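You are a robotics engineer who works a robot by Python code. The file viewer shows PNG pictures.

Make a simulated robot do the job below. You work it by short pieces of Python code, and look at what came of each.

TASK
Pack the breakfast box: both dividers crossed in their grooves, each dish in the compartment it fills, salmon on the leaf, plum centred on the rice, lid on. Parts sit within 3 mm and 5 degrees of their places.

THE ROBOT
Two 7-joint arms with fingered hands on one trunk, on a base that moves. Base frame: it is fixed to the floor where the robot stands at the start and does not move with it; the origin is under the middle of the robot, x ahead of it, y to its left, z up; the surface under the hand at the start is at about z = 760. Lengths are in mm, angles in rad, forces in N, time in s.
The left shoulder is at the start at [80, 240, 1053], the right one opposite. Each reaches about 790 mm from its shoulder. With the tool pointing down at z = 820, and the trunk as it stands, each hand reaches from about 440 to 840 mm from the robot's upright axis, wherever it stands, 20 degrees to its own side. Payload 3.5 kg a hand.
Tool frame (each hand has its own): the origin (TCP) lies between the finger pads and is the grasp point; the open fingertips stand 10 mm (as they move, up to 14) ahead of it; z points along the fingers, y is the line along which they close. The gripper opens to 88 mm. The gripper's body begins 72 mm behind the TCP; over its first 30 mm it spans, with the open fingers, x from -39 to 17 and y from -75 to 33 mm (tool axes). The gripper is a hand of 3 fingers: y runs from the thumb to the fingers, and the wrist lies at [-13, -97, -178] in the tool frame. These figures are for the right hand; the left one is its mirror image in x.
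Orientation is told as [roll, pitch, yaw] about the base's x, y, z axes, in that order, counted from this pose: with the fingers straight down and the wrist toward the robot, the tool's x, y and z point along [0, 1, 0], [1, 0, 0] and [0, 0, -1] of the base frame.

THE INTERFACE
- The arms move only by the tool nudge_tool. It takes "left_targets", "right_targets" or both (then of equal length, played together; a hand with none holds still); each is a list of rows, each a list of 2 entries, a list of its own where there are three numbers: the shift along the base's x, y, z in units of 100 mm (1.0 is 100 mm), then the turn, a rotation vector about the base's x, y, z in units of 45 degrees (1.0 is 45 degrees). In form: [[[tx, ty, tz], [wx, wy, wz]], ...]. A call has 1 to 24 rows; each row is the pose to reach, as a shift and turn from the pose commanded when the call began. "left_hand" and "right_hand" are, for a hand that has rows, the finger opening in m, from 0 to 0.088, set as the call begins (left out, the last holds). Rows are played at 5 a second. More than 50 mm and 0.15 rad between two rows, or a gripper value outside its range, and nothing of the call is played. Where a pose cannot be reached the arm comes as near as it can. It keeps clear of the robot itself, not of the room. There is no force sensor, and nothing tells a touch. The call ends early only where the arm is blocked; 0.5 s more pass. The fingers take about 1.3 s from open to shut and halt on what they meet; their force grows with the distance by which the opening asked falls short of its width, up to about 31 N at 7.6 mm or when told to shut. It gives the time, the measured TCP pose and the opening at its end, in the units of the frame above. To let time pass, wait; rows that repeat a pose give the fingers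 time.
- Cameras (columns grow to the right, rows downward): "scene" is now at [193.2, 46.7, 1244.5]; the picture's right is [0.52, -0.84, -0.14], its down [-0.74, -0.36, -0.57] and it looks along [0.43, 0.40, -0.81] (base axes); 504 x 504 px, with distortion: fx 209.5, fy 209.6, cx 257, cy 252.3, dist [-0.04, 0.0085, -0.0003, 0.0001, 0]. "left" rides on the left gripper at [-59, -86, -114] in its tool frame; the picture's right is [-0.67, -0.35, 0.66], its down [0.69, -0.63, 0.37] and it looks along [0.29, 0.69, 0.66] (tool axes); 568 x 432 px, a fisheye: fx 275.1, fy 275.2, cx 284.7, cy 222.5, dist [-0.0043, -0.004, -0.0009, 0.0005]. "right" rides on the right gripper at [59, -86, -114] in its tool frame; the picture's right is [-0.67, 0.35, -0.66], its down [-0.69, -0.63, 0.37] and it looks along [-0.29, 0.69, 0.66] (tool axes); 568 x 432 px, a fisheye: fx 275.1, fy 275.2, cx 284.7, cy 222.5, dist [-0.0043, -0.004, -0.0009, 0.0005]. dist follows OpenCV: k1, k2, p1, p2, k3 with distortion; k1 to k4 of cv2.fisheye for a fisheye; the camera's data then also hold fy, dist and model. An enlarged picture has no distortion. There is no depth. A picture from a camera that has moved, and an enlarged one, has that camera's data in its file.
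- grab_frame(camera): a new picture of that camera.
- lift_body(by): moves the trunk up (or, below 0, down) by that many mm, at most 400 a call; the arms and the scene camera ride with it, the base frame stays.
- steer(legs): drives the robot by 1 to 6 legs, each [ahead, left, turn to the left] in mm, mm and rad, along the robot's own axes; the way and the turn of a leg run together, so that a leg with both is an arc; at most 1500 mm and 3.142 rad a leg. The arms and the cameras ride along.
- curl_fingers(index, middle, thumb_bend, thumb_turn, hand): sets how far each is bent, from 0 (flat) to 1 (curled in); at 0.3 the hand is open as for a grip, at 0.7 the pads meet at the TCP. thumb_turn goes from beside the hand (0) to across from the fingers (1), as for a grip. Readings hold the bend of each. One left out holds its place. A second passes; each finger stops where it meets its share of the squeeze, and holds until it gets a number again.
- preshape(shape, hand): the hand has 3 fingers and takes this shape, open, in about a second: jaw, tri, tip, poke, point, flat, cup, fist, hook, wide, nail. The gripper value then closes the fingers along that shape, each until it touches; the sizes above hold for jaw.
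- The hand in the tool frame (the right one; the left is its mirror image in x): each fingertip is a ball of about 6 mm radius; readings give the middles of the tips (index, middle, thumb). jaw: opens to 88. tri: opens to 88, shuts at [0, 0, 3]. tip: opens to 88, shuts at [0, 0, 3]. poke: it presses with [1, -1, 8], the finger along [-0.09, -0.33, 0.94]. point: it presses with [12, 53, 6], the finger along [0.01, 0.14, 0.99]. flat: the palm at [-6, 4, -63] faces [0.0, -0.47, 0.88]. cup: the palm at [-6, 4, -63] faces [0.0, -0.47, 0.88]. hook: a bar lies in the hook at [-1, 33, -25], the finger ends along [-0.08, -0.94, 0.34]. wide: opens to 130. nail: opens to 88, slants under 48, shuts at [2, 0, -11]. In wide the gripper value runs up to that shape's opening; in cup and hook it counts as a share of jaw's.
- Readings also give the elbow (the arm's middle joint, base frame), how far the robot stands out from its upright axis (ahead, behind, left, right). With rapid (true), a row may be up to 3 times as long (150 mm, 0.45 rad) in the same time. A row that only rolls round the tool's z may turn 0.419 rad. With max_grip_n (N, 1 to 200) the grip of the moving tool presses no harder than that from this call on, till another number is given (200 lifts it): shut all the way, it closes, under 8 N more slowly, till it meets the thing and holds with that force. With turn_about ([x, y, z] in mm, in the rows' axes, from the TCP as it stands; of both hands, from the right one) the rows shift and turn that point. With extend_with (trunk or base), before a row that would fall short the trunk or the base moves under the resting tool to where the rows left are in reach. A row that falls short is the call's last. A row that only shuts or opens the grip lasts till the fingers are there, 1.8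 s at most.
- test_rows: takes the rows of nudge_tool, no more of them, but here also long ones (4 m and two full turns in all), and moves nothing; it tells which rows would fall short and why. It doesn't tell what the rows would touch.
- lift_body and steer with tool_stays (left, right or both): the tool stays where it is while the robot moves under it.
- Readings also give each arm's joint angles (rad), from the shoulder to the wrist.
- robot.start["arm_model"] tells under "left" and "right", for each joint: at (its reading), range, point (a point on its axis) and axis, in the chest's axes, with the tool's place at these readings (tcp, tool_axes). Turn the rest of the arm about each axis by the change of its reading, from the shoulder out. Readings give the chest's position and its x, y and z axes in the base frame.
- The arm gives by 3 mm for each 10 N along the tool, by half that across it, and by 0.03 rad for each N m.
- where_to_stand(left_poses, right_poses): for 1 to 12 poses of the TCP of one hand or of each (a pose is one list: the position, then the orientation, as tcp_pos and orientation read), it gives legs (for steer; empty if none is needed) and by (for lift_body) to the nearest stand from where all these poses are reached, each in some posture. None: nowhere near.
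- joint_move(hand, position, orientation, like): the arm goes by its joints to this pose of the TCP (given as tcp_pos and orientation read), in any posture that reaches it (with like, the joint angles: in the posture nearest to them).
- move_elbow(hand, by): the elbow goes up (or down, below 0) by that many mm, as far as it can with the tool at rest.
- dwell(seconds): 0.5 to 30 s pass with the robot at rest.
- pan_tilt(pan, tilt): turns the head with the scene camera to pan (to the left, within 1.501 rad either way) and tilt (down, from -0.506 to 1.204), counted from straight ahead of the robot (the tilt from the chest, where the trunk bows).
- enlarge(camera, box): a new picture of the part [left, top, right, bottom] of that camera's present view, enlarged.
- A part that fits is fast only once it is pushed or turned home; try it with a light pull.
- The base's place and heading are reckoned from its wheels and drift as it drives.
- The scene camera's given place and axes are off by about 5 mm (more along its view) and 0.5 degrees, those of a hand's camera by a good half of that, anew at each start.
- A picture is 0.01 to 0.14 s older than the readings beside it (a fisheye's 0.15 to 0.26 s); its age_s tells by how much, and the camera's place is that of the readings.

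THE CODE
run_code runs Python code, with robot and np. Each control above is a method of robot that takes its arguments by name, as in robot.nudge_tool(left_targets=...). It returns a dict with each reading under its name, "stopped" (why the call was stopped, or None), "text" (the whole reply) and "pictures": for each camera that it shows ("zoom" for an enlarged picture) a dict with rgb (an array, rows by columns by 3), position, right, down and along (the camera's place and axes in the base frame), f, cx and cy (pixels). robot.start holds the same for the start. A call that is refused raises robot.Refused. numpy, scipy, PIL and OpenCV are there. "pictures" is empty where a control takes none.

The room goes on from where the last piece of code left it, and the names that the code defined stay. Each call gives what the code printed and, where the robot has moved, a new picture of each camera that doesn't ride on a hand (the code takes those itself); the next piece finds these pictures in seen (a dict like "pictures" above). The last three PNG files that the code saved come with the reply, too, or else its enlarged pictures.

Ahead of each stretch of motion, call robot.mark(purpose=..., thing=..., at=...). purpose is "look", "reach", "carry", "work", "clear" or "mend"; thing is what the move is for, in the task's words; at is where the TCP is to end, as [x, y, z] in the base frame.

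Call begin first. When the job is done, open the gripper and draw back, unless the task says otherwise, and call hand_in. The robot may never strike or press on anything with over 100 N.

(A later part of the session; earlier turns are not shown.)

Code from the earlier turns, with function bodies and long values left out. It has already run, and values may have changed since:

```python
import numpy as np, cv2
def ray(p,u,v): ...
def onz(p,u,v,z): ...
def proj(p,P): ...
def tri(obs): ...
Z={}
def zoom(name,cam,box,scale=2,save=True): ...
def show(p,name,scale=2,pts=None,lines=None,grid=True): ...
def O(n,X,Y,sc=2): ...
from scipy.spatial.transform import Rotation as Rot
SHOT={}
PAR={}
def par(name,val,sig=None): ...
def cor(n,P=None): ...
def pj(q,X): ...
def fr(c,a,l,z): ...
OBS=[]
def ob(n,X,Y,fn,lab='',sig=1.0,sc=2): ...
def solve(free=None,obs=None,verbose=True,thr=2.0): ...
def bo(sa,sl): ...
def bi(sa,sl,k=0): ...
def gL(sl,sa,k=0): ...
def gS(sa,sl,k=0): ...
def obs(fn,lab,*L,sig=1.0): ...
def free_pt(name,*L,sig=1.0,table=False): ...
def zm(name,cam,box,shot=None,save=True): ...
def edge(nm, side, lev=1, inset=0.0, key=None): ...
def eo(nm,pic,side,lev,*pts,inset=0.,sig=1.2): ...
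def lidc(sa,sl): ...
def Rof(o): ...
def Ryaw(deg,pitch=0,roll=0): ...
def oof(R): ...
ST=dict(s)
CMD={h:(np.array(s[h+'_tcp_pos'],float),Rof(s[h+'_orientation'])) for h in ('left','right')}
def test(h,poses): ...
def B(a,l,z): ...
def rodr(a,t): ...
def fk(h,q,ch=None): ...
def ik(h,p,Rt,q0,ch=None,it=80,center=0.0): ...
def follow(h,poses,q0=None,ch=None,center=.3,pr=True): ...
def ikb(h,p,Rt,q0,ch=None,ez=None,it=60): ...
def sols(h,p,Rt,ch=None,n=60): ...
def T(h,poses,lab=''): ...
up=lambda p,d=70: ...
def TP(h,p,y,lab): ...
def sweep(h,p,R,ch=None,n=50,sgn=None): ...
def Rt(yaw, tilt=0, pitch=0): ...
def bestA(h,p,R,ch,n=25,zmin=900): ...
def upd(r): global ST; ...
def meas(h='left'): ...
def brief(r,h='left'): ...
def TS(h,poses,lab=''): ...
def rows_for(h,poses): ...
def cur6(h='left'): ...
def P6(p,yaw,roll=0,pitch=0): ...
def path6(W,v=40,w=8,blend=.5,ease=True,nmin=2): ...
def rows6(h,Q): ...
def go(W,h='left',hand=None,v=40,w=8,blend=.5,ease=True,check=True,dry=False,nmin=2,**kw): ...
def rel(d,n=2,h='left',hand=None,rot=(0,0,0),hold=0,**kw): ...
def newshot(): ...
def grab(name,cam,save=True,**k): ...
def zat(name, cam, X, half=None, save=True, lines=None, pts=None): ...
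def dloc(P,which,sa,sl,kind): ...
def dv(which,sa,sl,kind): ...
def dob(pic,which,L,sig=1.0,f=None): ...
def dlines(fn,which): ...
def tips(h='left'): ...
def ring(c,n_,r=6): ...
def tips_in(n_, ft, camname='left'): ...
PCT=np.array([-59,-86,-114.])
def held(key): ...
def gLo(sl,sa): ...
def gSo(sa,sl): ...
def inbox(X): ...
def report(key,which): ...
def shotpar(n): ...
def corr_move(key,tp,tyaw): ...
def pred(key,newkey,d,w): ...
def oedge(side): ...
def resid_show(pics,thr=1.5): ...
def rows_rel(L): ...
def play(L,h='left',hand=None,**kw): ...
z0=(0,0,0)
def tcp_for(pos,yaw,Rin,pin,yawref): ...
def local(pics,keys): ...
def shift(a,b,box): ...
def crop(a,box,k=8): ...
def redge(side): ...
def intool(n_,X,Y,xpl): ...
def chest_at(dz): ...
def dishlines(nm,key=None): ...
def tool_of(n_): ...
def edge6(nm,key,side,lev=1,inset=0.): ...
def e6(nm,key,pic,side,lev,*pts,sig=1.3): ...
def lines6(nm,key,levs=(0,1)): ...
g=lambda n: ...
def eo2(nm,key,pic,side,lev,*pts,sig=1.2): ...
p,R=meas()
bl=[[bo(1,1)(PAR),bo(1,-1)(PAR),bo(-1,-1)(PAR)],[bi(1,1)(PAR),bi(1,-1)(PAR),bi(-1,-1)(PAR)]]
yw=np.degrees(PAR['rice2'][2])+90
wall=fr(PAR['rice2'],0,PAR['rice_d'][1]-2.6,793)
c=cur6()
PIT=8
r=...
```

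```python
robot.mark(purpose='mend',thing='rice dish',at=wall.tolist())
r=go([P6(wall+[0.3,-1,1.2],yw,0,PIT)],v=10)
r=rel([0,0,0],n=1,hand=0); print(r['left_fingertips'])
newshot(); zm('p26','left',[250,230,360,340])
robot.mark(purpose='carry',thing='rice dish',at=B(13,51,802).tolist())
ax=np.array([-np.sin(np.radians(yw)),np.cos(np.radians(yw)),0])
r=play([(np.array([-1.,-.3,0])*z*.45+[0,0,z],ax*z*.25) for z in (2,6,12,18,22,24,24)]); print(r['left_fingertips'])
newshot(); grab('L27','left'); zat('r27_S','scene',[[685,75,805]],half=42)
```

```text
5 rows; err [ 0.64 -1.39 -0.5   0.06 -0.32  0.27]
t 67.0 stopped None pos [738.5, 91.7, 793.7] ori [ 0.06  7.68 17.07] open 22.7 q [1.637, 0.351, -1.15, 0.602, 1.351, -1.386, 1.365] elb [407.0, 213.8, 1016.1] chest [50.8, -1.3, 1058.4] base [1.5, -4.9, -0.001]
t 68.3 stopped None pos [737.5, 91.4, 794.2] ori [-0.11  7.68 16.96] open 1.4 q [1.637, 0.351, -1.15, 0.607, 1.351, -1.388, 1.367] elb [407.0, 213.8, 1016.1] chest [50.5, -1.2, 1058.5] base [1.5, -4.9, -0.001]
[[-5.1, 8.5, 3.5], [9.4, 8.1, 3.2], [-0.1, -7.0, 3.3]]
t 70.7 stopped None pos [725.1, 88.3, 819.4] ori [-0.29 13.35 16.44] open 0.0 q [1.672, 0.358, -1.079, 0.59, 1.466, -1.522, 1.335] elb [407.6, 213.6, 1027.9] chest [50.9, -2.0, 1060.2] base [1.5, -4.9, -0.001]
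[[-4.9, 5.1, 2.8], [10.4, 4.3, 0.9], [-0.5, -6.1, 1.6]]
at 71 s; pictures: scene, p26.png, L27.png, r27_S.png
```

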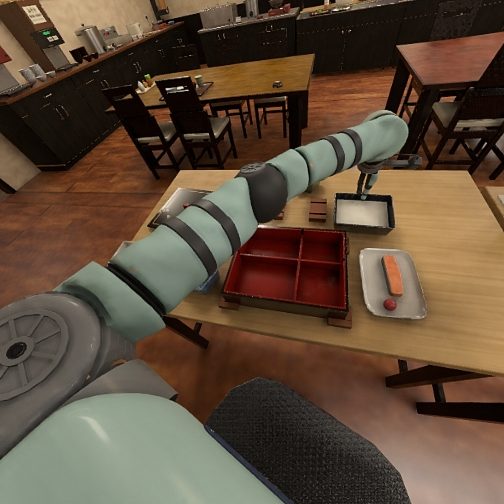

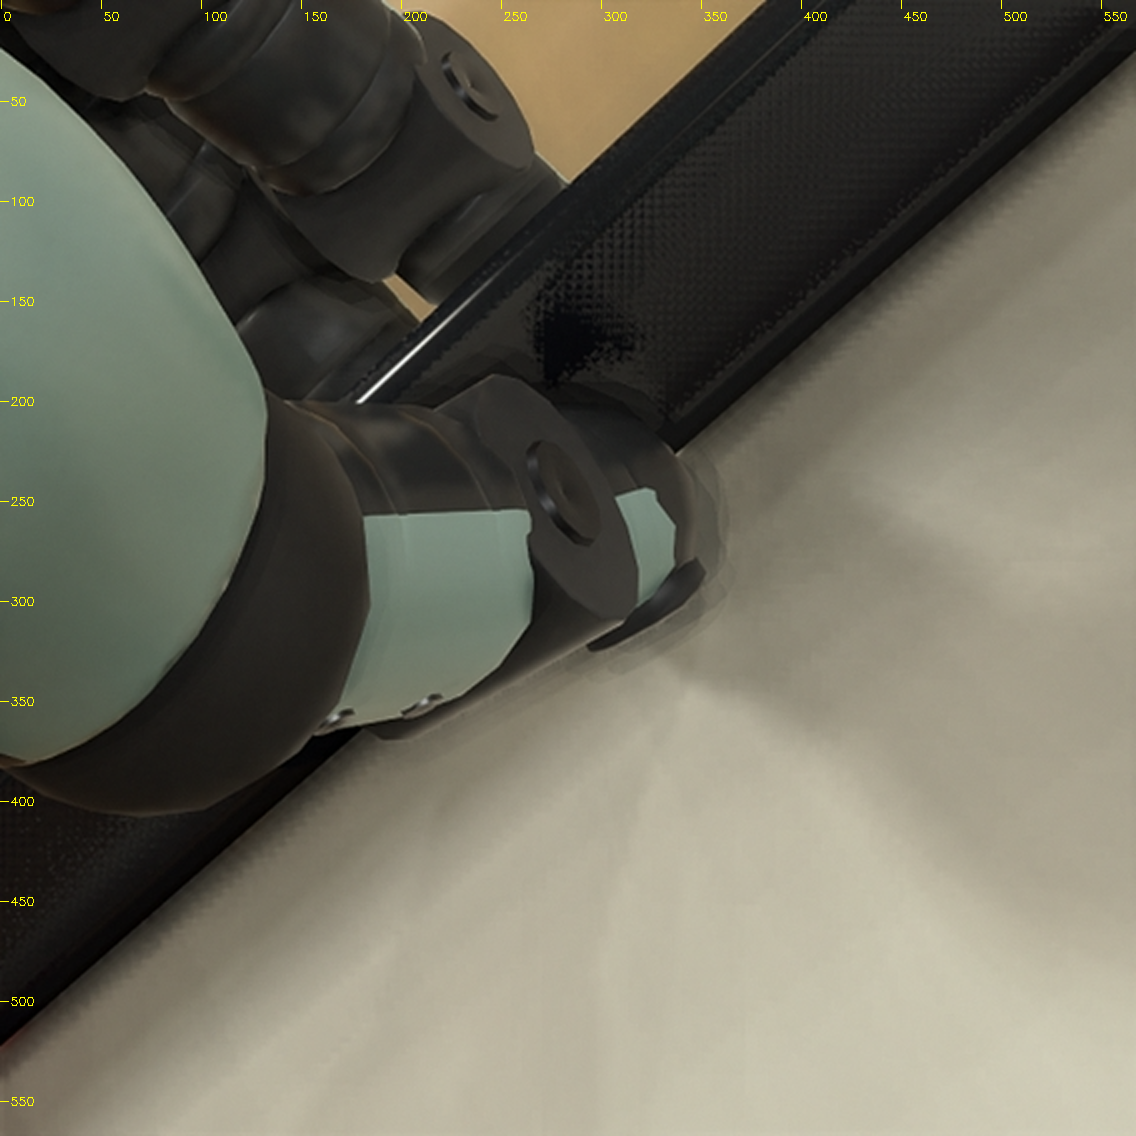

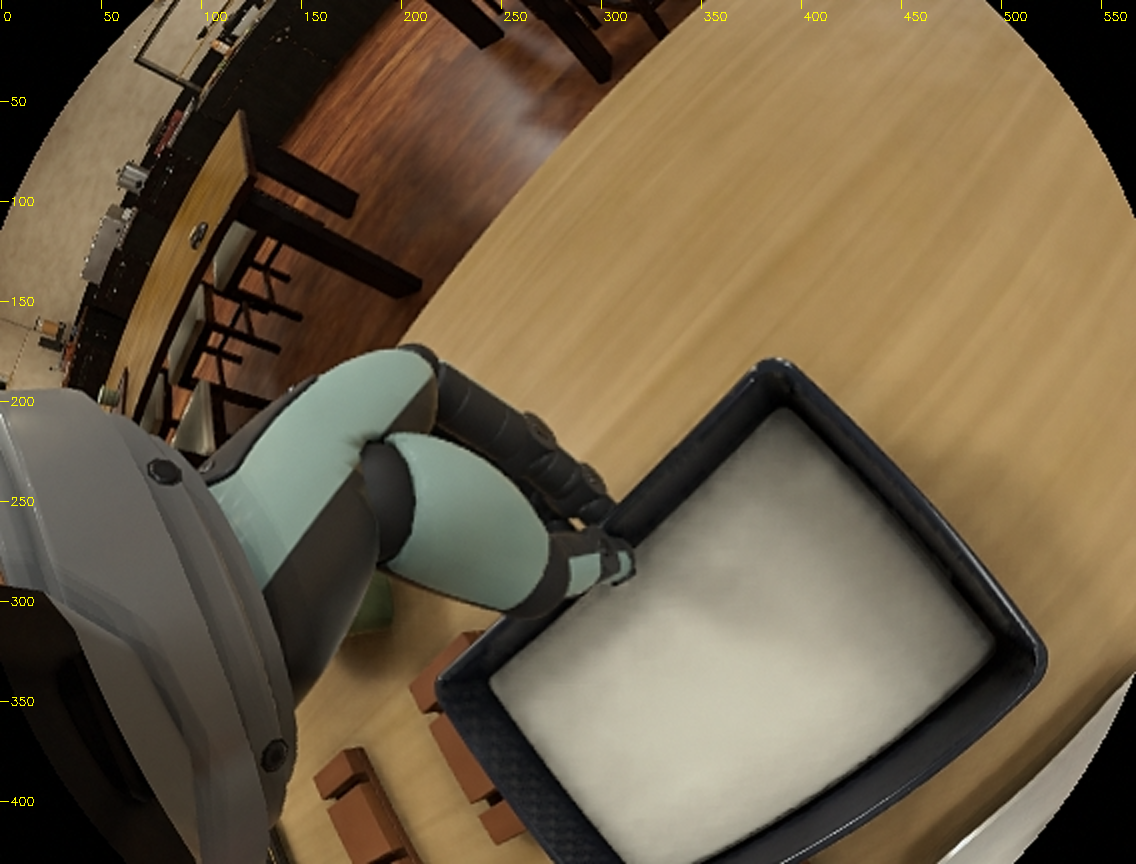

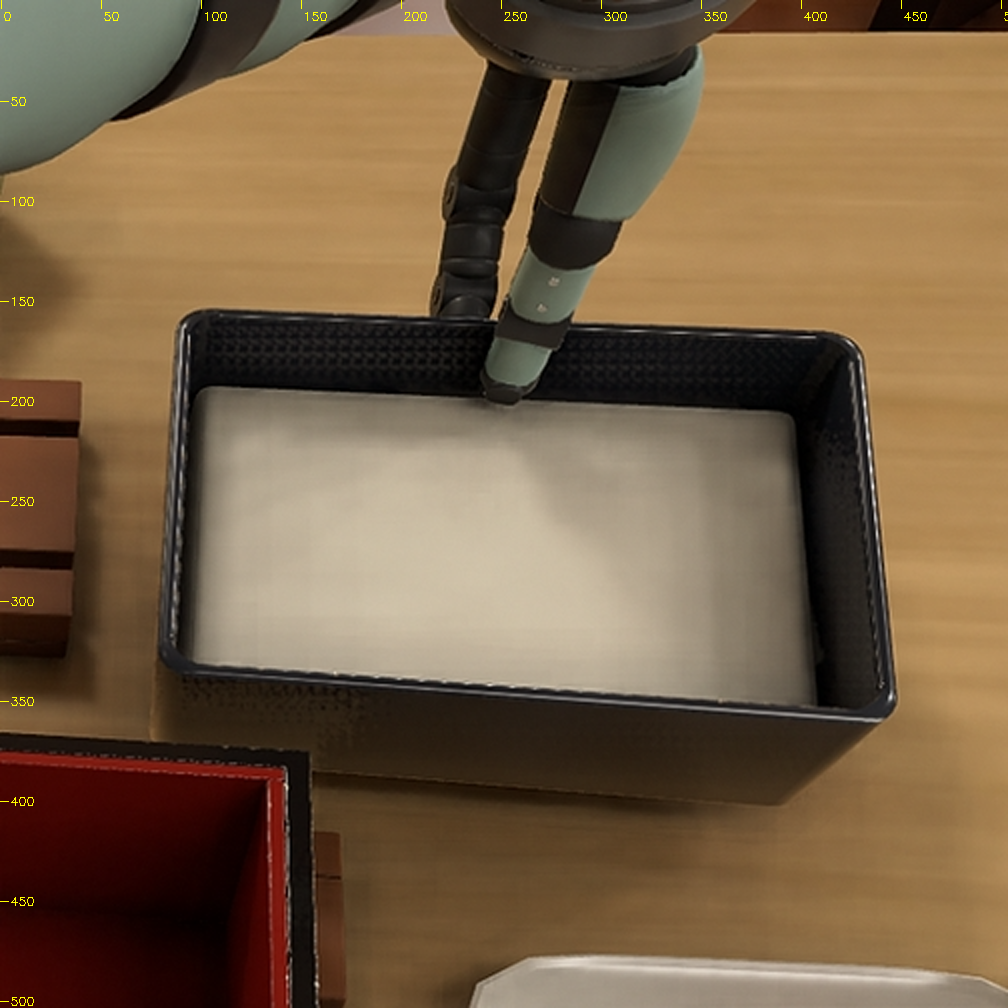

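```python
par('r27',[680,72,770,-1.28,0,.1])
e6('rice','r27','L27','L',1,(448,672),(750,374)); e6('rice','r27','L27','B',1,(800,372),(1038,640)); e6('rice','r27','L27','R',1,(1030,690),(790,860)); e6('rice','r27','L27','F',1,(440,700),(550,858))
e6('rice','r27','r27_S','L',1,(215,309),(820,331)); e6('rice','r27','r27_S','F',1,(177,335),(160,640)); e6('rice','r27','r27_S','B',1,(863,360),(897,690)); e6('rice','r27','r27_S','R',1,(200,677),(870,722)); e6('rice','r27','r27_S','R',0,(320,772),(770,805))
obs(bo(1,-1),'oBR',('r27_S',309,752)); obs(bi(1,-1),'iBR',('r27_S',267,781))
local(('L27','r27_S'),['r27']); print(np.degrees(PAR['r27'][3:]))
def corners(nm,key,lev): return np.array([x for sd in 'BF' for x in edge6(nm,key,sd,lev)(PAR)])
print(corners('rice','r27',0),corners('rice','r27',1))
pt,Rtl=tool_of('L27'); h=PAR['r27']; Rd=Rot.from_euler('ZYX',h[3:]).as_matrix()
print('tips in dish',(np.array(ST['left_fingertips'])@Rtl.T+pt-h[:3])@Rd)
zm('p27','left',[250,230,360,340])
```

```text
r27 [678.0067, 74.564, 776.3399, -1.2431, 0.0143, 0.1272] [1.081, 0.461, 0.938, 0.005, 0.006, 0.008]
sh_left28 [-0.011, 1.3345, 1.1927, -0.0001, -0.0002, 0.0001] [0.612, 0.784, 1.052, 0.001, 0.001, 0.001]
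sh_scene28 [0.0203, -0.1189, -0.2227, 0.0002, 0.0003, -0.0] [0.464, 0.445, 0.581, 0.001, 0.001, 0.001]
[-71.22   0.82   7.29]
[[746.45  24.41 782.07]
 [654.14  -6.78 769.61]
 [701.76 155.85 784.06]
 [609.45 124.66 771.6 ]] [[749.25  18.32 824.32]
 [645.55 -16.72 810.31]
 [700.66 161.24 826.48]
 [596.96 126.2  812.48]]
tips in dish [[ 7.39 59.75 31.97]
 [-7.95 60.21 33.67]
 [ 2.52 49.85 36.93]]
at 71 s; pictures: p27.png
```

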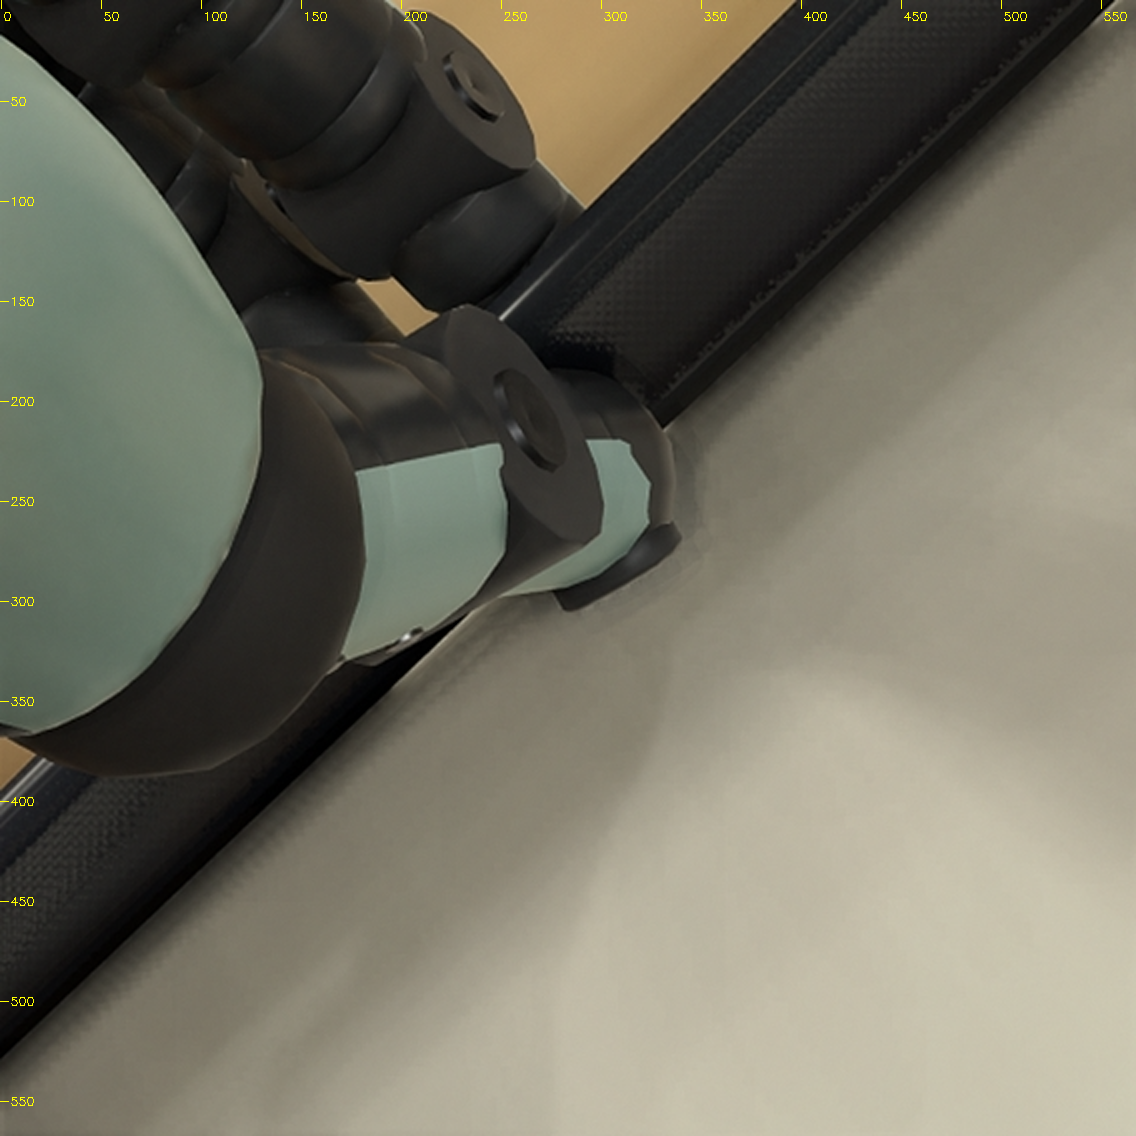

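```python
def inhand(key,n_):
    pt,Rtl=tool_of(n_); h=PAR[key]; return Rtl.T@Rot.from_euler('ZYX',h[3:]).as_matrix(),Rtl.T@(h[:3]-pt)
def tcp6(pos,eul,Rin,pin,yawref):
    Rd=Rot.from_euler('ZYX',eul).as_matrix(); Rt_=Rd@Rin.T; o=np.degrees(oof(Rt_)); o[2]+=360*np.round((yawref-o[2])/360)
    return np.r_[np.array(pos)-Rt_@pin,o]
ga,gl=PAR['gr'][:2]; ia,il=PAR['bi']; t2=PAR['dv'][0]/2
COMP={'FL':((-ia+ga-t2)/2,(il+gl+t2)/2),'FR':((-ia+ga-t2)/2,(-il+gl-t2)/2),'BL':((ia+ga+t2)/2,(il+gl+t2)/2),'BR':((ia+ga+t2)/2,(-il+gl-t2)/2)}; print(COMP)
RinR,pinR=inhand('r27','L27'); by=PAR['box'][2]
tR=tcp6(B(*COMP['FL'],821),[by-np.pi/2,0,0.0],RinR,pinR,19); print(tR)
c=cur6(); hi=tR.copy(); hi[2]+=14
robot.mark(purpose='carry',thing='rice dish',at=(tR[:3]-[0,0,50]).tolist())
WR=[P6([c[0]-12,c[1]+2,880],c[5],c[3],c[4]+1),hi,tR]
r=go(WR,v=22,w=5,blend=[(.3,.1),(.1,.5)])
print(r['left_fingertips'])
newshot(); grab('L28','left'); zat('r28_S','scene',[B(-100,137,815),B(-100,-40,815),B(30,137,860),B(30,-40,860)])
```

```text
{'FL': (np.float64(-41.198587358089966), np.float64(51.21013553225922)), 'FR': (np.float64(-41.198587358089966), np.float64(-79.38679378577368)), 'BL': (np.float64(59.253809988101224), np.float64(51.21013553225922)), 'BR': (np.float64(59.253809988101224), np.float64(-79.38679378577368))}
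[436.78 233.82 857.27  -1.43  20.61  16.84]
20 rows; err [ 2.52 -0.92 -0.37  0.    0.3   0.46]
t 75.9 stopped None pos [439.3, 232.9, 856.9] ori [-1.43 20.91 17.3 ] open 0.0 q [1.342, 1.442, -1.042, 2.288, 1.855, -1.747, 2.047] elb [268.2, 493.6, 1080.0] chest [50.6, -1.4, 1057.2] base [1.5, -4.9, -0.001]
[[-5.6, 4.1, 2.9], [10.5, 4.3, 2.6], [-0.8, -6.2, 2.1]]
at 76 s; pictures: scene, L28.png, r28_S.png
```

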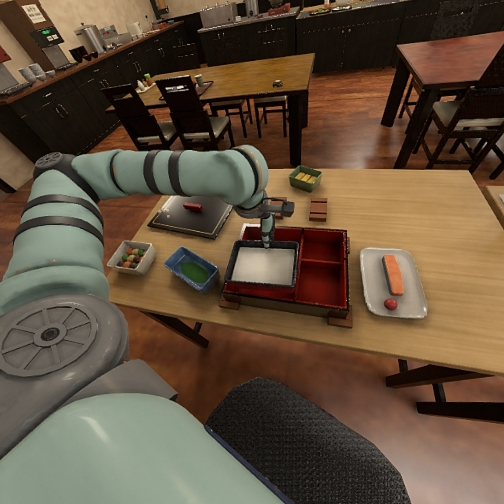

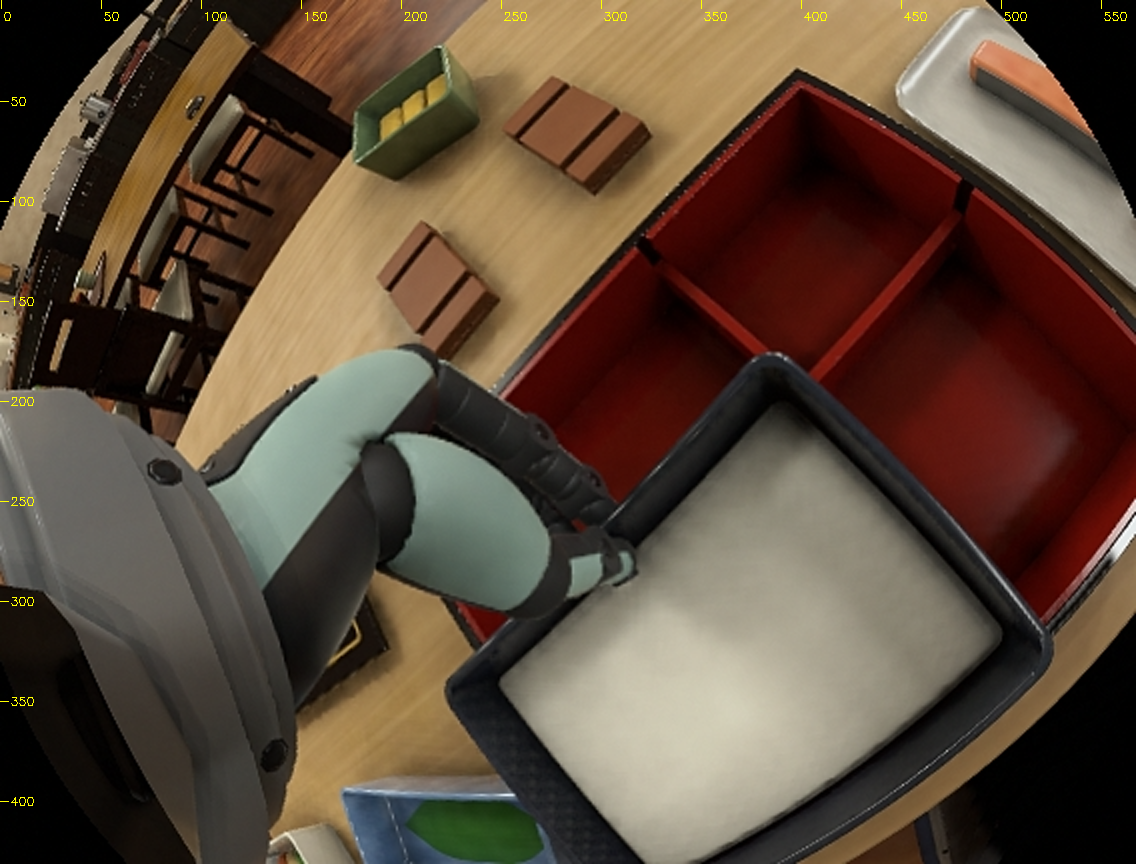

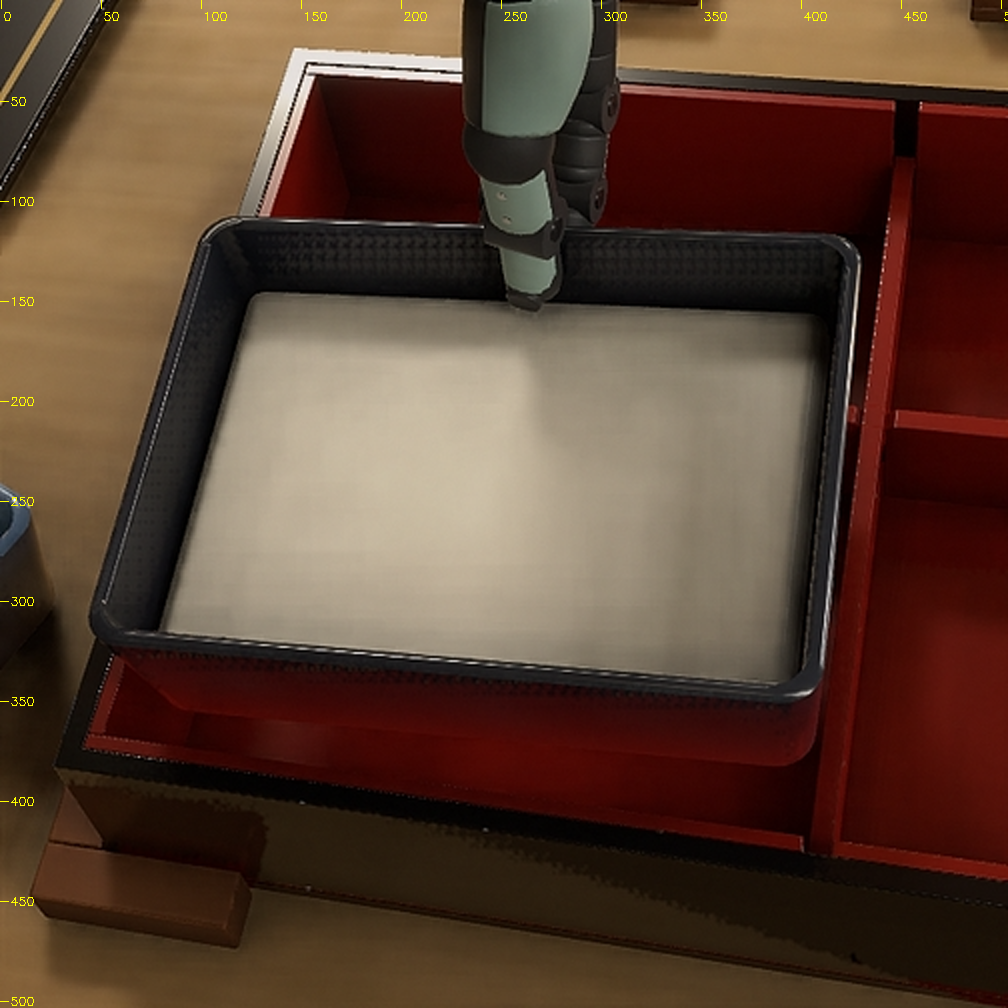

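```python
par('r28',[*B(*COMP['FL'],821),by-np.pi/2,0,0])
e6('rice','r28','L28','L',1,(456,675),(748,368)); e6('rice','r28','L28','B',1,(797,366),(1045,625)); e6('rice','r28','L28','R',1,(1035,686),(808,860)); e6('rice','r28','L28','F',1,(452,712),(550,851))
e6('rice','r28','r28_S','L',1,(245,216),(825,233)); e6('rice','r28','r28_S','F',1,(199,245),(91,603)); e6('rice','r28','r28_S','B',1,(860,270),(823,675)); e6('rice','r28','r28_S','R',1,(130,647),(790,703)); e6('rice','r28','r28_S','R',0,(200,711),(780,764),sig=2)
obs(bo(1,-1),'oBR',('L28',798,69)); obs(bo(1,1),'oBL',('r28_S',295,48)); obs(bi(1,1),'iBL',('r28_S',318,77)); obs(bo(-1,1),'oFL',('r28_S',54,766)); obs(gS(1,1),'gBl',('r28_S',893,108),('L28',642,250)); obs(gS(1,-1),'gBr',('r28_S',919,110),('L28',652,239)); obs(gS(-1,1),'gFl',('r28_S',803,838)); obs(gL(-1,1),'gRb',('L28',958,186)); obs(gL(-1,-1),'gRf',('L28',970,193))
local(('L28','r28_S'),['r28']); print(np.degrees(PAR['r28'][3:]-[by,0,0]), inbox(PAR['r28'][:3]),COMP['FL'])
print(np.array([inbox(x) for x in corners('rice','r28',1)])); print(np.array([inbox(x) for x in corners('rice','r28',0)]))
pt,Rtl=tool_of('L28'); h=PAR['r28']; Rd=Rot.from_euler('ZYX',h[3:]).as_matrix()
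print('tips in dish',(np.array(ST['left_fingertips'])@Rtl.T+pt-h[:3])@Rd)
```

```text
res r28_S gBl [0.76 1.36]
  res L28 gBl [-1.06  1.22]
  res r28_S gFl [ 0.26 -1.49]
r28 [385.6451, 213.3223, 821.165, -1.2044, -0.0471, 0.0069] [0.667, 0.499, 0.9, 0.004, 0.008, 0.009]
sh_scene29 [0.1339, -0.0172, -0.3006, -0.0002, -0.0, 0.0002] [0.405, 0.411, 0.513, 0.001, 0.001, 0.001]
sh_left29 [-0.1929, 0.4757, 1.0616, 0.0001, -0.0001, -0.0001] [0.444, 0.458, 0.711, 0.001, 0.001, 0.001]
[-88.38  -2.7    0.39] [-40.12  46.57 821.17] (np.float64(-41.198587358089966), np.float64(51.21013553225922))
[[ 16.83 -25.23 867.46]
 [-93.48 -28.39 866.7 ]
 [ 12.56 125.51 860.35]
 [-97.75 122.35 859.59]]
[[ 10.94 -21.32 825.27]
 [-87.25 -24.13 824.6 ]
 [  7.01 117.32 818.73]
 [-91.18 114.5  818.06]]
tips in dish [[ 6.66 59.07 29.86]
 [-9.39 60.27 30.45]
 [ 1.45 50.06 34.49]]
at 76 s; pictures: none, as the robot has not moved
```

```python
def corr6(key,tp,eul):
    h=PAR[key]; Rn=Rot.from_euler('ZYX',h[3:]); dR=Rot.from_euler('ZYX',eul)*Rn.inv()
    p=meas()[0]; pn=np.array(tp)+dR.apply(p-h[:3]); return pn-p,np.degrees(dR.as_rotvec())
d,w=corr6('r28',B(-40.0,51.4,769.6),[by-np.pi/2,0,np.radians(3)]); print(d,w)
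L=[(np.r_[d[:2]*f,d[2]*g_],w*f) for f,g_ in ((.4,.03),(.8,.12),(1,.28),(1,.48),(1,.68),(1,.85),(1,.95),(1,1))]
print(robot.test_rows(left_targets=rows_rel(L))['text'])
robot.mark(purpose='carry',thing='rice dish',at=(meas()[0]+d).tolist())
r=play(L); print(r['left_fingertips'])
newshot(); grab('L29','left'); zat('r29_S','scene',[B(-100,137,815),B(-100,-40,815),B(30,137,830),B(30,-40,830)])
```

```text
[ -1.99   0.92 -49.09] [ 3.43 -1.51 -1.56]
every row is in reach
left fingertips at the last pose, as now bent (base frame): [[440.0, 231.0, 803.0], [437.0, 246.0, 803.0], [431.0, 232.0, 807.0]]
t 77.7 stopped None pos [436.3, 233.9, 807.8] ori [ 1.55 18.39 16.39] open 0.0 q [1.251, 1.37, -1.103, 2.295, 1.655, -1.74, 2.072] elb [274.1, 492.4, 1053.8] chest [49.8, 0.2, 1058.2] base [1.5, -4.9, -0.001]
[[-5.6, 4.1, 2.9], [10.5, 4.3, 2.6], [0.2, -7.1, 1.8]]
at 78 s; pictures: scene, L29.png, r29_S.png
```

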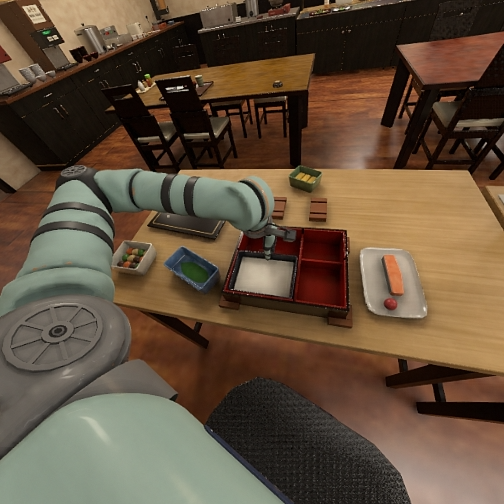

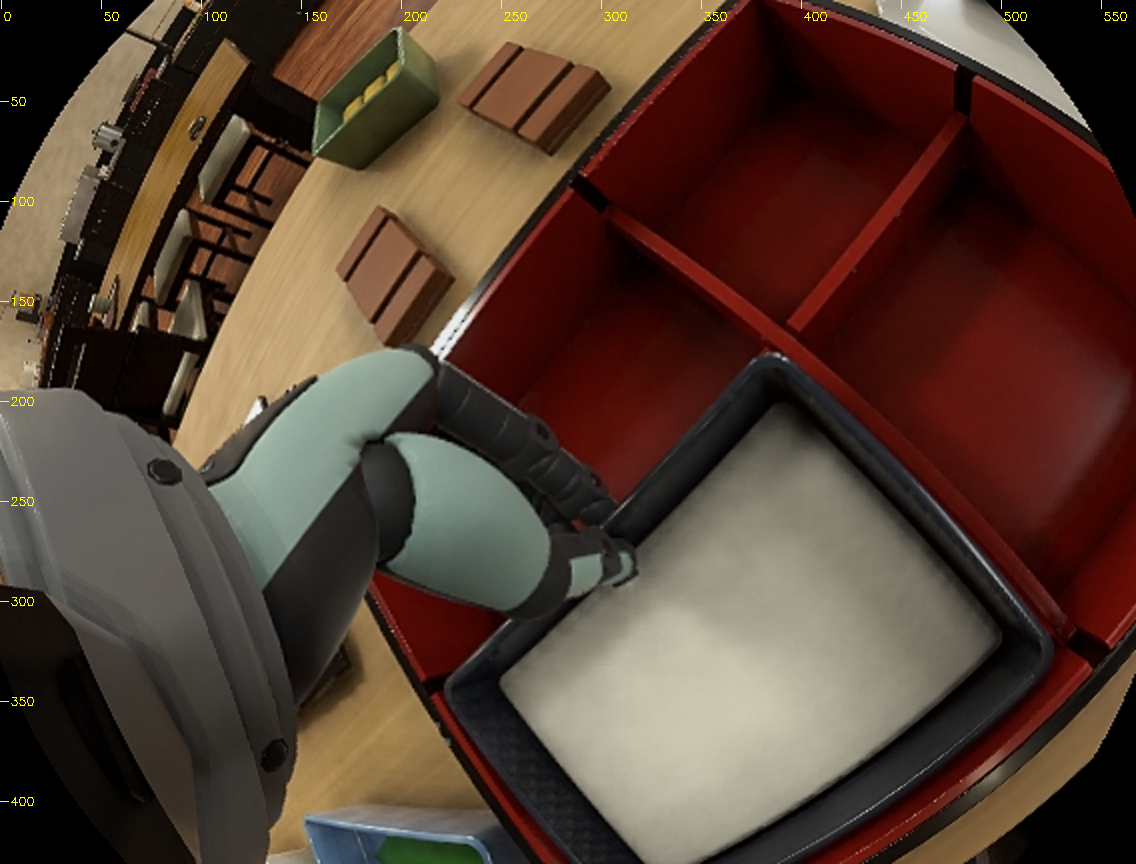

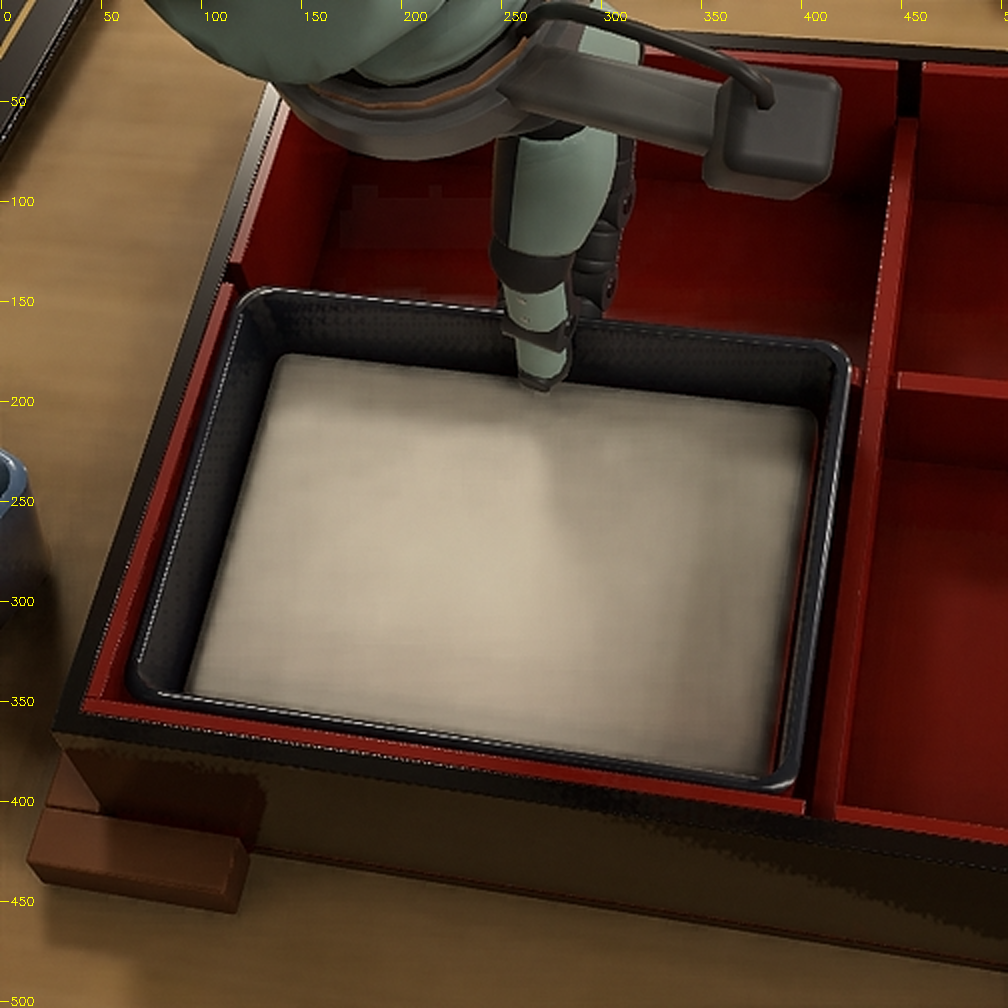

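```python
par('r29',[*B(-40,51.4,769.6),by-np.pi/2,0,.05])
e6('rice','r29','L29','L',1,(456,675),(748,368)); e6('rice','r29','L29','B',1,(797,366),(1045,625)); e6('rice','r29','L29','R',1,(1035,686),(808,860)); e6('rice','r29','L29','F',1,(452,712),(550,851))
e6('rice','r29','r29_S','L',1,(280,286),(815,339)); e6('rice','r29','r29_S','F',1,(236,311),(129,665)); e6('rice','r29','r29_S','B',1,(852,375),(800,765)); e6('rice','r29','r29_S','R',1,(170,707),(760,793))
obs(bo(-1,1),'oFL',('r29_S',52,733)); obs(gS(1,1),'gBl',('r29_S',897,69),('L29',573,189)); obs(gS(1,-1),'gBr',('r29_S',922,71),('L29',584,176)); obs(gS(-1,1),'gFl',('r29_S',805,800)); obs(gS(-1,-1),'gFr',('r29_S',836,805)); obs(gL(-1,1),'gRb',('L29',953,72)); obs(gL(-1,-1),'gRf',('L29',971,81)); obs(gL(1,1),'gLb',('r29_S',243,263)); obs(gL(1,-1),'gLf',('r29_S',234,284))
local(('L29','r29_S'),['r29']); print(np.degrees(PAR['r29'][3:]-[by,0,0]), inbox(PAR['r29'][:3]),COMP['FL'])
print(np.array([inbox(x) for x in corners('rice','r29',1)])); print(np.array([inbox(x) for x in corners('rice','r29',0)]))
pt,Rtl=tool_of('L29'); print([inbox(x) for x in np.array(ST['left_fingertips'])@Rtl.T+pt])
```

```text
r29 [383.8108, 217.3779, 772.4195, -1.2372, -0.0042, 0.0315] [0.797, 0.578, 0.997, 0.005, 0.01, 0.012]
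sh_scene30 [0.1315, -0.0943, -0.2164, -0.0003, -0.0, 0.0003] [0.397, 0.402, 0.492, 0.001, 0.001, 0.001]
sh_left30 [0.8641, 0.461, 1.2551, 0.0003, 0.0007, 0.0003] [0.412, 0.448, 0.617, 0.001, 0.002, 0.001]
[-90.26  -0.24   1.8 ] [-40.5   51.   772.42] (np.float64(-41.198587358089966), np.float64(51.21013553225922))
[[ 12.98 -24.54 816.85]
 [-97.32 -24.06 813.38]
 [ 13.65 126.43 816.23]
 [-96.65 126.91 812.75]]
[[  8.26 -18.63 774.75]
 [-89.92 -18.2  771.66]
 [  8.89 120.21 774.18]
 [-89.3  120.64 771.08]]
[array([ 17.28,  43.78, 804.44]), array([ 18.54,  59.82, 805.07]), array([  7.36,  50.07, 809.17])]
at 78 s; pictures: none, as the robot has not moved
```

```python
robot.mark(purpose='carry',thing='rice dish',at=[436,234,805.5])
r=play([([-.3,0,-1.5],z0),([-.4,0,-2.4],z0)])
robot.mark(purpose='clear',thing='rice dish',at=[436,234,845])
r=rel([0,0,0],n=1,hand=10)
gy=np.degrees(PAR['green'][2]); gw=fr(PAR['green'],-(PAR['green_d'][0]-2.5),-1,795.8); print(gw,gy)
robot.mark(purpose='reach',thing='green dish',at=gw.tolist())
c=cur6()
r=go([P6([c[0],c[1],850],c[5],c[3],c[4]),P6(gw+[-6,0,52],gy,0,-15),P6(gw+[0,0,22],gy,0,-15)],hand=20,v=36,w=8,blend=[(.4,.12),(.15,.5)])
print(r['left_fingertips'])
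newshot(); grab('L30','left',save=False)
show(cor('L30'),'L30',2,lines=dishlines('green')+[ring(x,'L30') for x in tips_in('L30',r['left_fingertips'])])
zat('r30_S','scene',[B(-100,137,815),B(-100,-40,815),B(30,137,830),B(30,-40,830)])
```

```text
t 78.3 stopped None pos [437.1, 235.2, 808.7] ori [ 1.55 18.28 16.5 ] open 0.0 q [1.251, 1.368, -1.103, 2.293, 1.651, -1.74, 2.075] elb [274.1, 492.4, 1053.8] chest [49.5, 0.1, 1058.3] base [1.5, -4.9, -0.001]
t 79.8 stopped None pos [434.1, 234.4, 807.8] ori [ 1.49 18.45 16.33] open 12.7 q [1.25, 1.367, -1.105, 2.295, 1.651, -1.74, 2.077] elb [273.4, 486.2, 1048.9] chest [48.6, -0.9, 1057.6] base [1.5, -4.9, -0.001]
[750.36 293.38 795.8 ] -7.144589176392185
13 rows; err [ 1.54  1.72 -2.9   0.    0.5   0.27]
t 82.9 stopped None pos [751.9, 295.1, 814.9] ori [  0.   -14.5   -6.88] open 22.4 q [1.248, 0.958, -0.897, 1.173, 1.145, -0.799, 0.695] elb [342.7, 414.4, 983.6] chest [51.3, 1.2, 1057.9] base [1.5, -4.9, -0.001]
[[-5.2, 16.7, 3.0], [10.3, 15.7, 4.1], [0.2, -16.5, 2.0]]
at 83 s; pictures: scene, L30.png, r30_S.png
```

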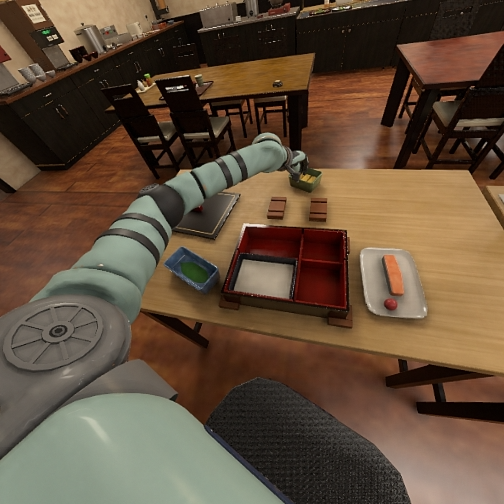

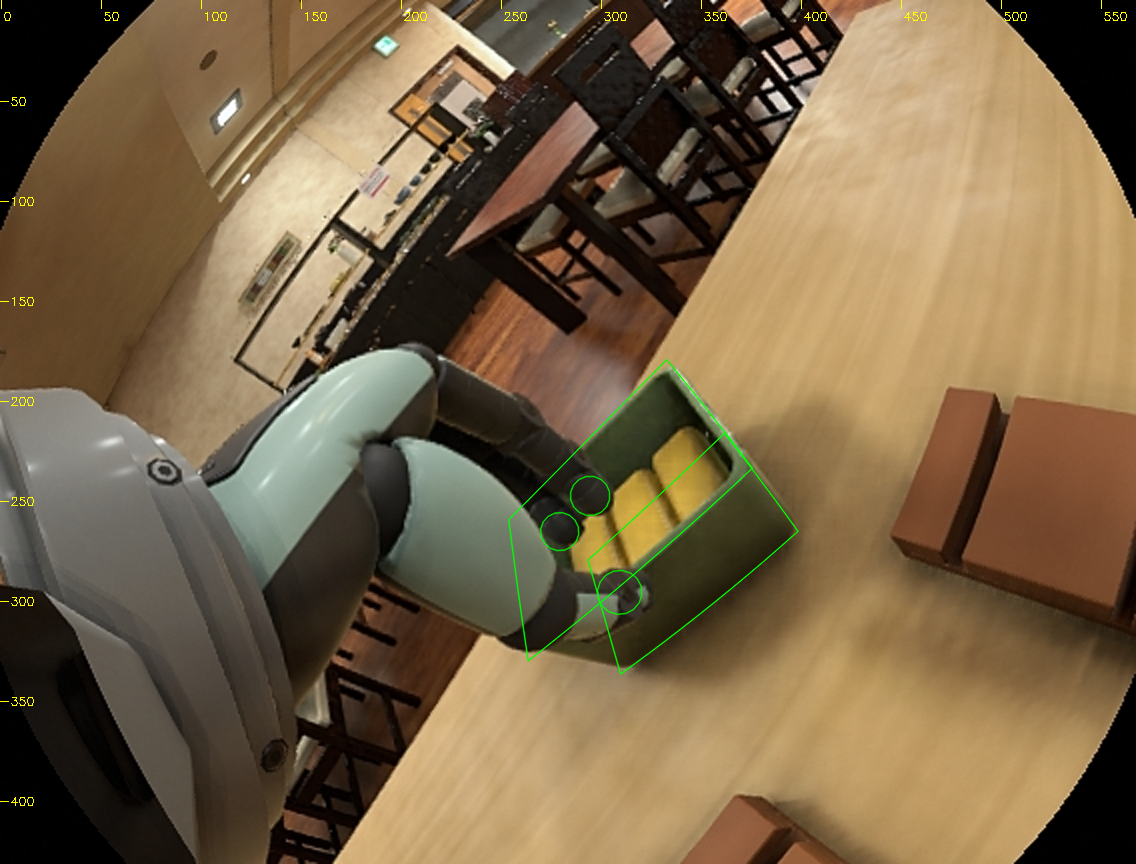

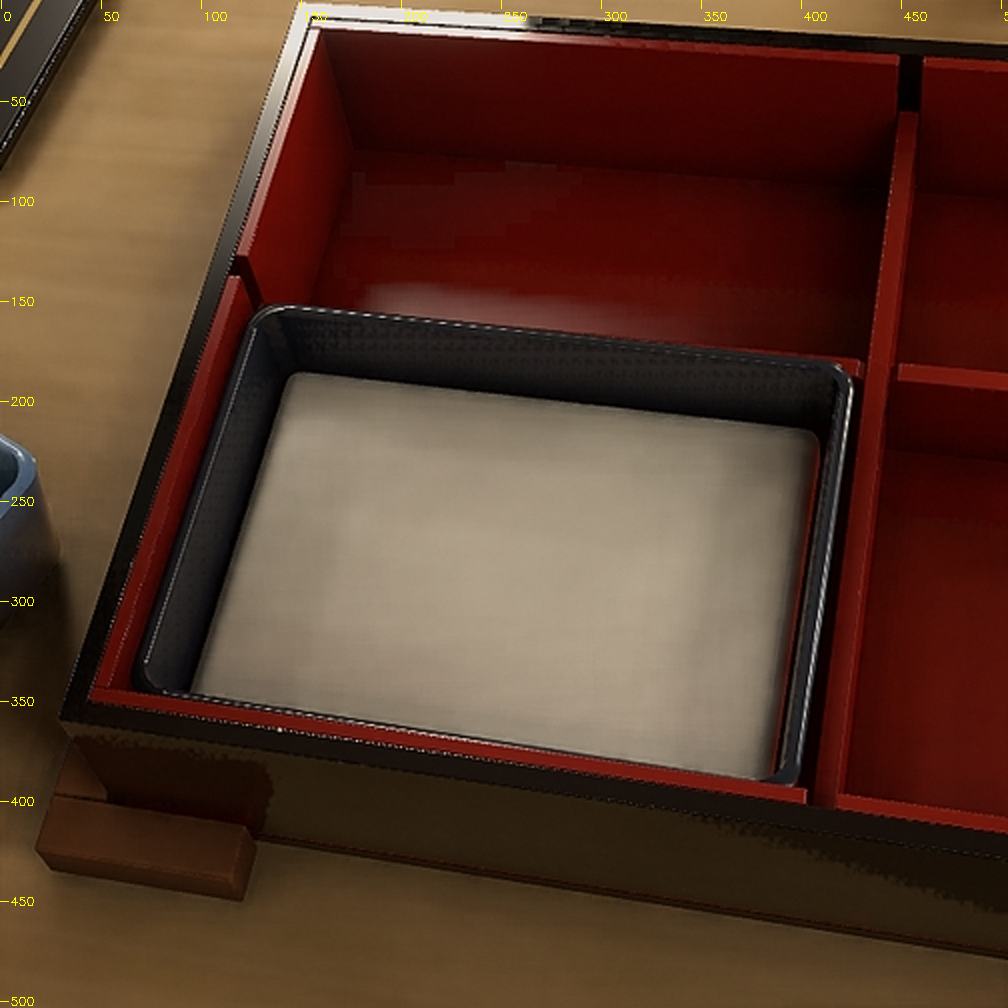

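```python
def seated(nm,key):
    def e(side,lev=1):
        def fn(P):
            c=P[key]; d=P[nm+'_d']; ha,hl=d[0],d[1]; z=P['bz'][1]+d[2]
            ee={'B':((ha,hl),(ha,-hl)),'F':((-ha,hl),(-ha,-hl)),'L':((ha,hl),(-ha,hl)),'R':((ha,-hl),(-ha,-hl))}[side]
            return tuple(fr(c,*x,z) for x in ee)
        return fn
    return e
par('riceF',[*B(*COMP['FL'],0)[:2],by-np.pi/2]); E=seated('rice','riceF')
obs(E('L'),'L',('r30_S',295,305),('r30_S',820,360)); obs(E('F'),'F',('r30_S',248,328),('r30_S',138,665)); obs(E('B'),'B',('r30_S',853,390),('r30_S',802,765))
obs(bo(-1,1),'oFL',('r30_S',60,718)); obs(bi(1,1),'iBL',('r30_S',321,30)); obs(gS(1,1),'gBl',('r30_S',898,63)); obs(gS(1,-1),'gBr',('r30_S',923,65)); obs(gS(-1,1),'gFl',('r30_S',806,790)); obs(gS(-1,-1),'gFr',('r30_S',837,795)); obs(gL(1,1),'gLb',('r30_S',249,256)); obs(gL(1,-1),'gLf',('r30_S',240,277))
local(('r30_S',),['riceF']); print('rice in box',inbox(np.r_[PAR['riceF'][:2],0])[:2]-COMP['FL'],np.degrees(PAR['riceF'][2]-by))
zm('g30','left',[255,175,410,345])
```

```text
riceF [382.0888, 217.354, -1.242] [0.456, 0.379, 0.005]
sh_scene31 [0.2045, -0.12, -0.278, -0.0002, -0.0, 0.0] [0.4, 0.403, 0.486, 0.001, 0.001, 0.001]
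rice in box [-0.93  0.34] -90.53243245747474
at 83 s; pictures: g30.png
```

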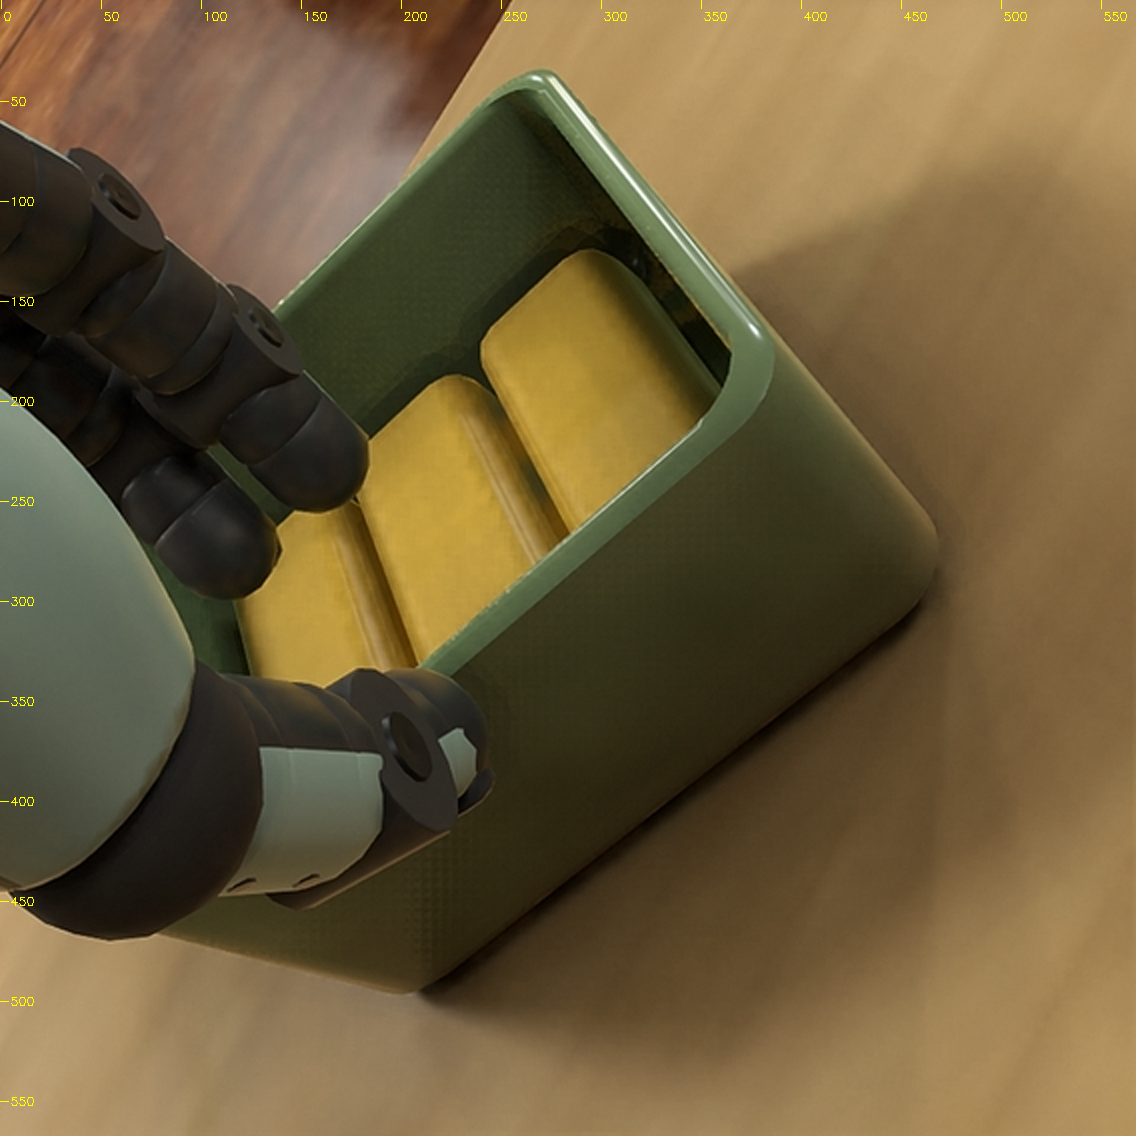

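```python
eo('green','g30','B',1,(280,303),(490,95),sig=1.5); eo('green','g30','R',1,(560,82),(762,325),sig=1.5); eo('green','g30','F',1,(445,678),(730,432),sig=1.5); eo('green','g30','F',0,(440,981),(900,620),sig=2)
local(('g30',),[]); pt,Rtl=tool_of('g30'); print(pt,np.degrees(oof(Rtl)))
pe=(pt+meas()[0])/2*0+pt*.7+meas()[0]*.3
d=gw+[-.6,0,-.6]-pe; print(d)
robot.mark(purpose='reach',thing='green dish',at=gw.tolist())
r=play([(np.r_[d[:2]*f,d[2]*g_],z0) for f,g_ in ((.6,.2),(1,.55),(1,.87),(1,1))])
r=rel([0,0,0],n=1,hand=0); print(r['left_fingertips'])
robot.mark(purpose='carry',thing='green dish',at=B(23,-79,803).tolist())
r=play([([0,0,z],z0) for z in (2,7,14,21,25,26,26)]); print(r['left_fingertips'])
newshot(); zm('g31','left',[225,155,410,340]); zat('g31_S','scene',[[785,290,805]],half=42)
```

```text
sh_left31 [-1.1958, -0.1688, -0.4223, 0.0003, -0.0007, -0.0004] [0.405, 0.313, 0.735, 0.001, 0.001, 0.001]
[751.84 294.15 816.97] [  0.13 -14.63  -6.84]
[ -2.1   -1.05 -21.15]
t 83.9 stopped None pos [750.1, 293.1, 793.4] ori [  0.   -14.5   -6.88] open 22.4 q [1.215, 0.935, -0.901, 1.157, 1.098, -0.757, 0.698] elb [339.1, 414.7, 972.6] chest [51.3, 1.1, 1057.9] base [1.5, -4.9, -0.001]
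t 85.4 stopped None pos [749.8, 292.9, 794.3] ori [  0.11 -14.61  -6.88] open 0.2 q [1.216, 0.937, -0.899, 1.157, 1.098, -0.757, 0.698] elb [338.4, 410.8, 972.4] chest [51.0, 1.0, 1057.9] base [1.5, -4.9, -0.001]
[[-5.1, 3.5, 4.4], [9.5, 5.1, 3.1], [-0.3, -7.4, 2.2]]
t 87.0 stopped None pos [750.9, 292.6, 818.3] ori [  0.   -14.44  -6.88] open 0.1 q [1.243, 0.965, -0.887, 1.194, 1.141, -0.819, 0.71] elb [338.5, 416.9, 985.1] chest [51.6, 1.3, 1057.8] base [1.5, -4.9, -0.001]
[[-5.1, 3.5, 4.4], [7.8, 5.1, 2.5], [-0.8, -5.8, 1.8]]
at 87 s; pictures: scene, g31.png, g31_S.png
```

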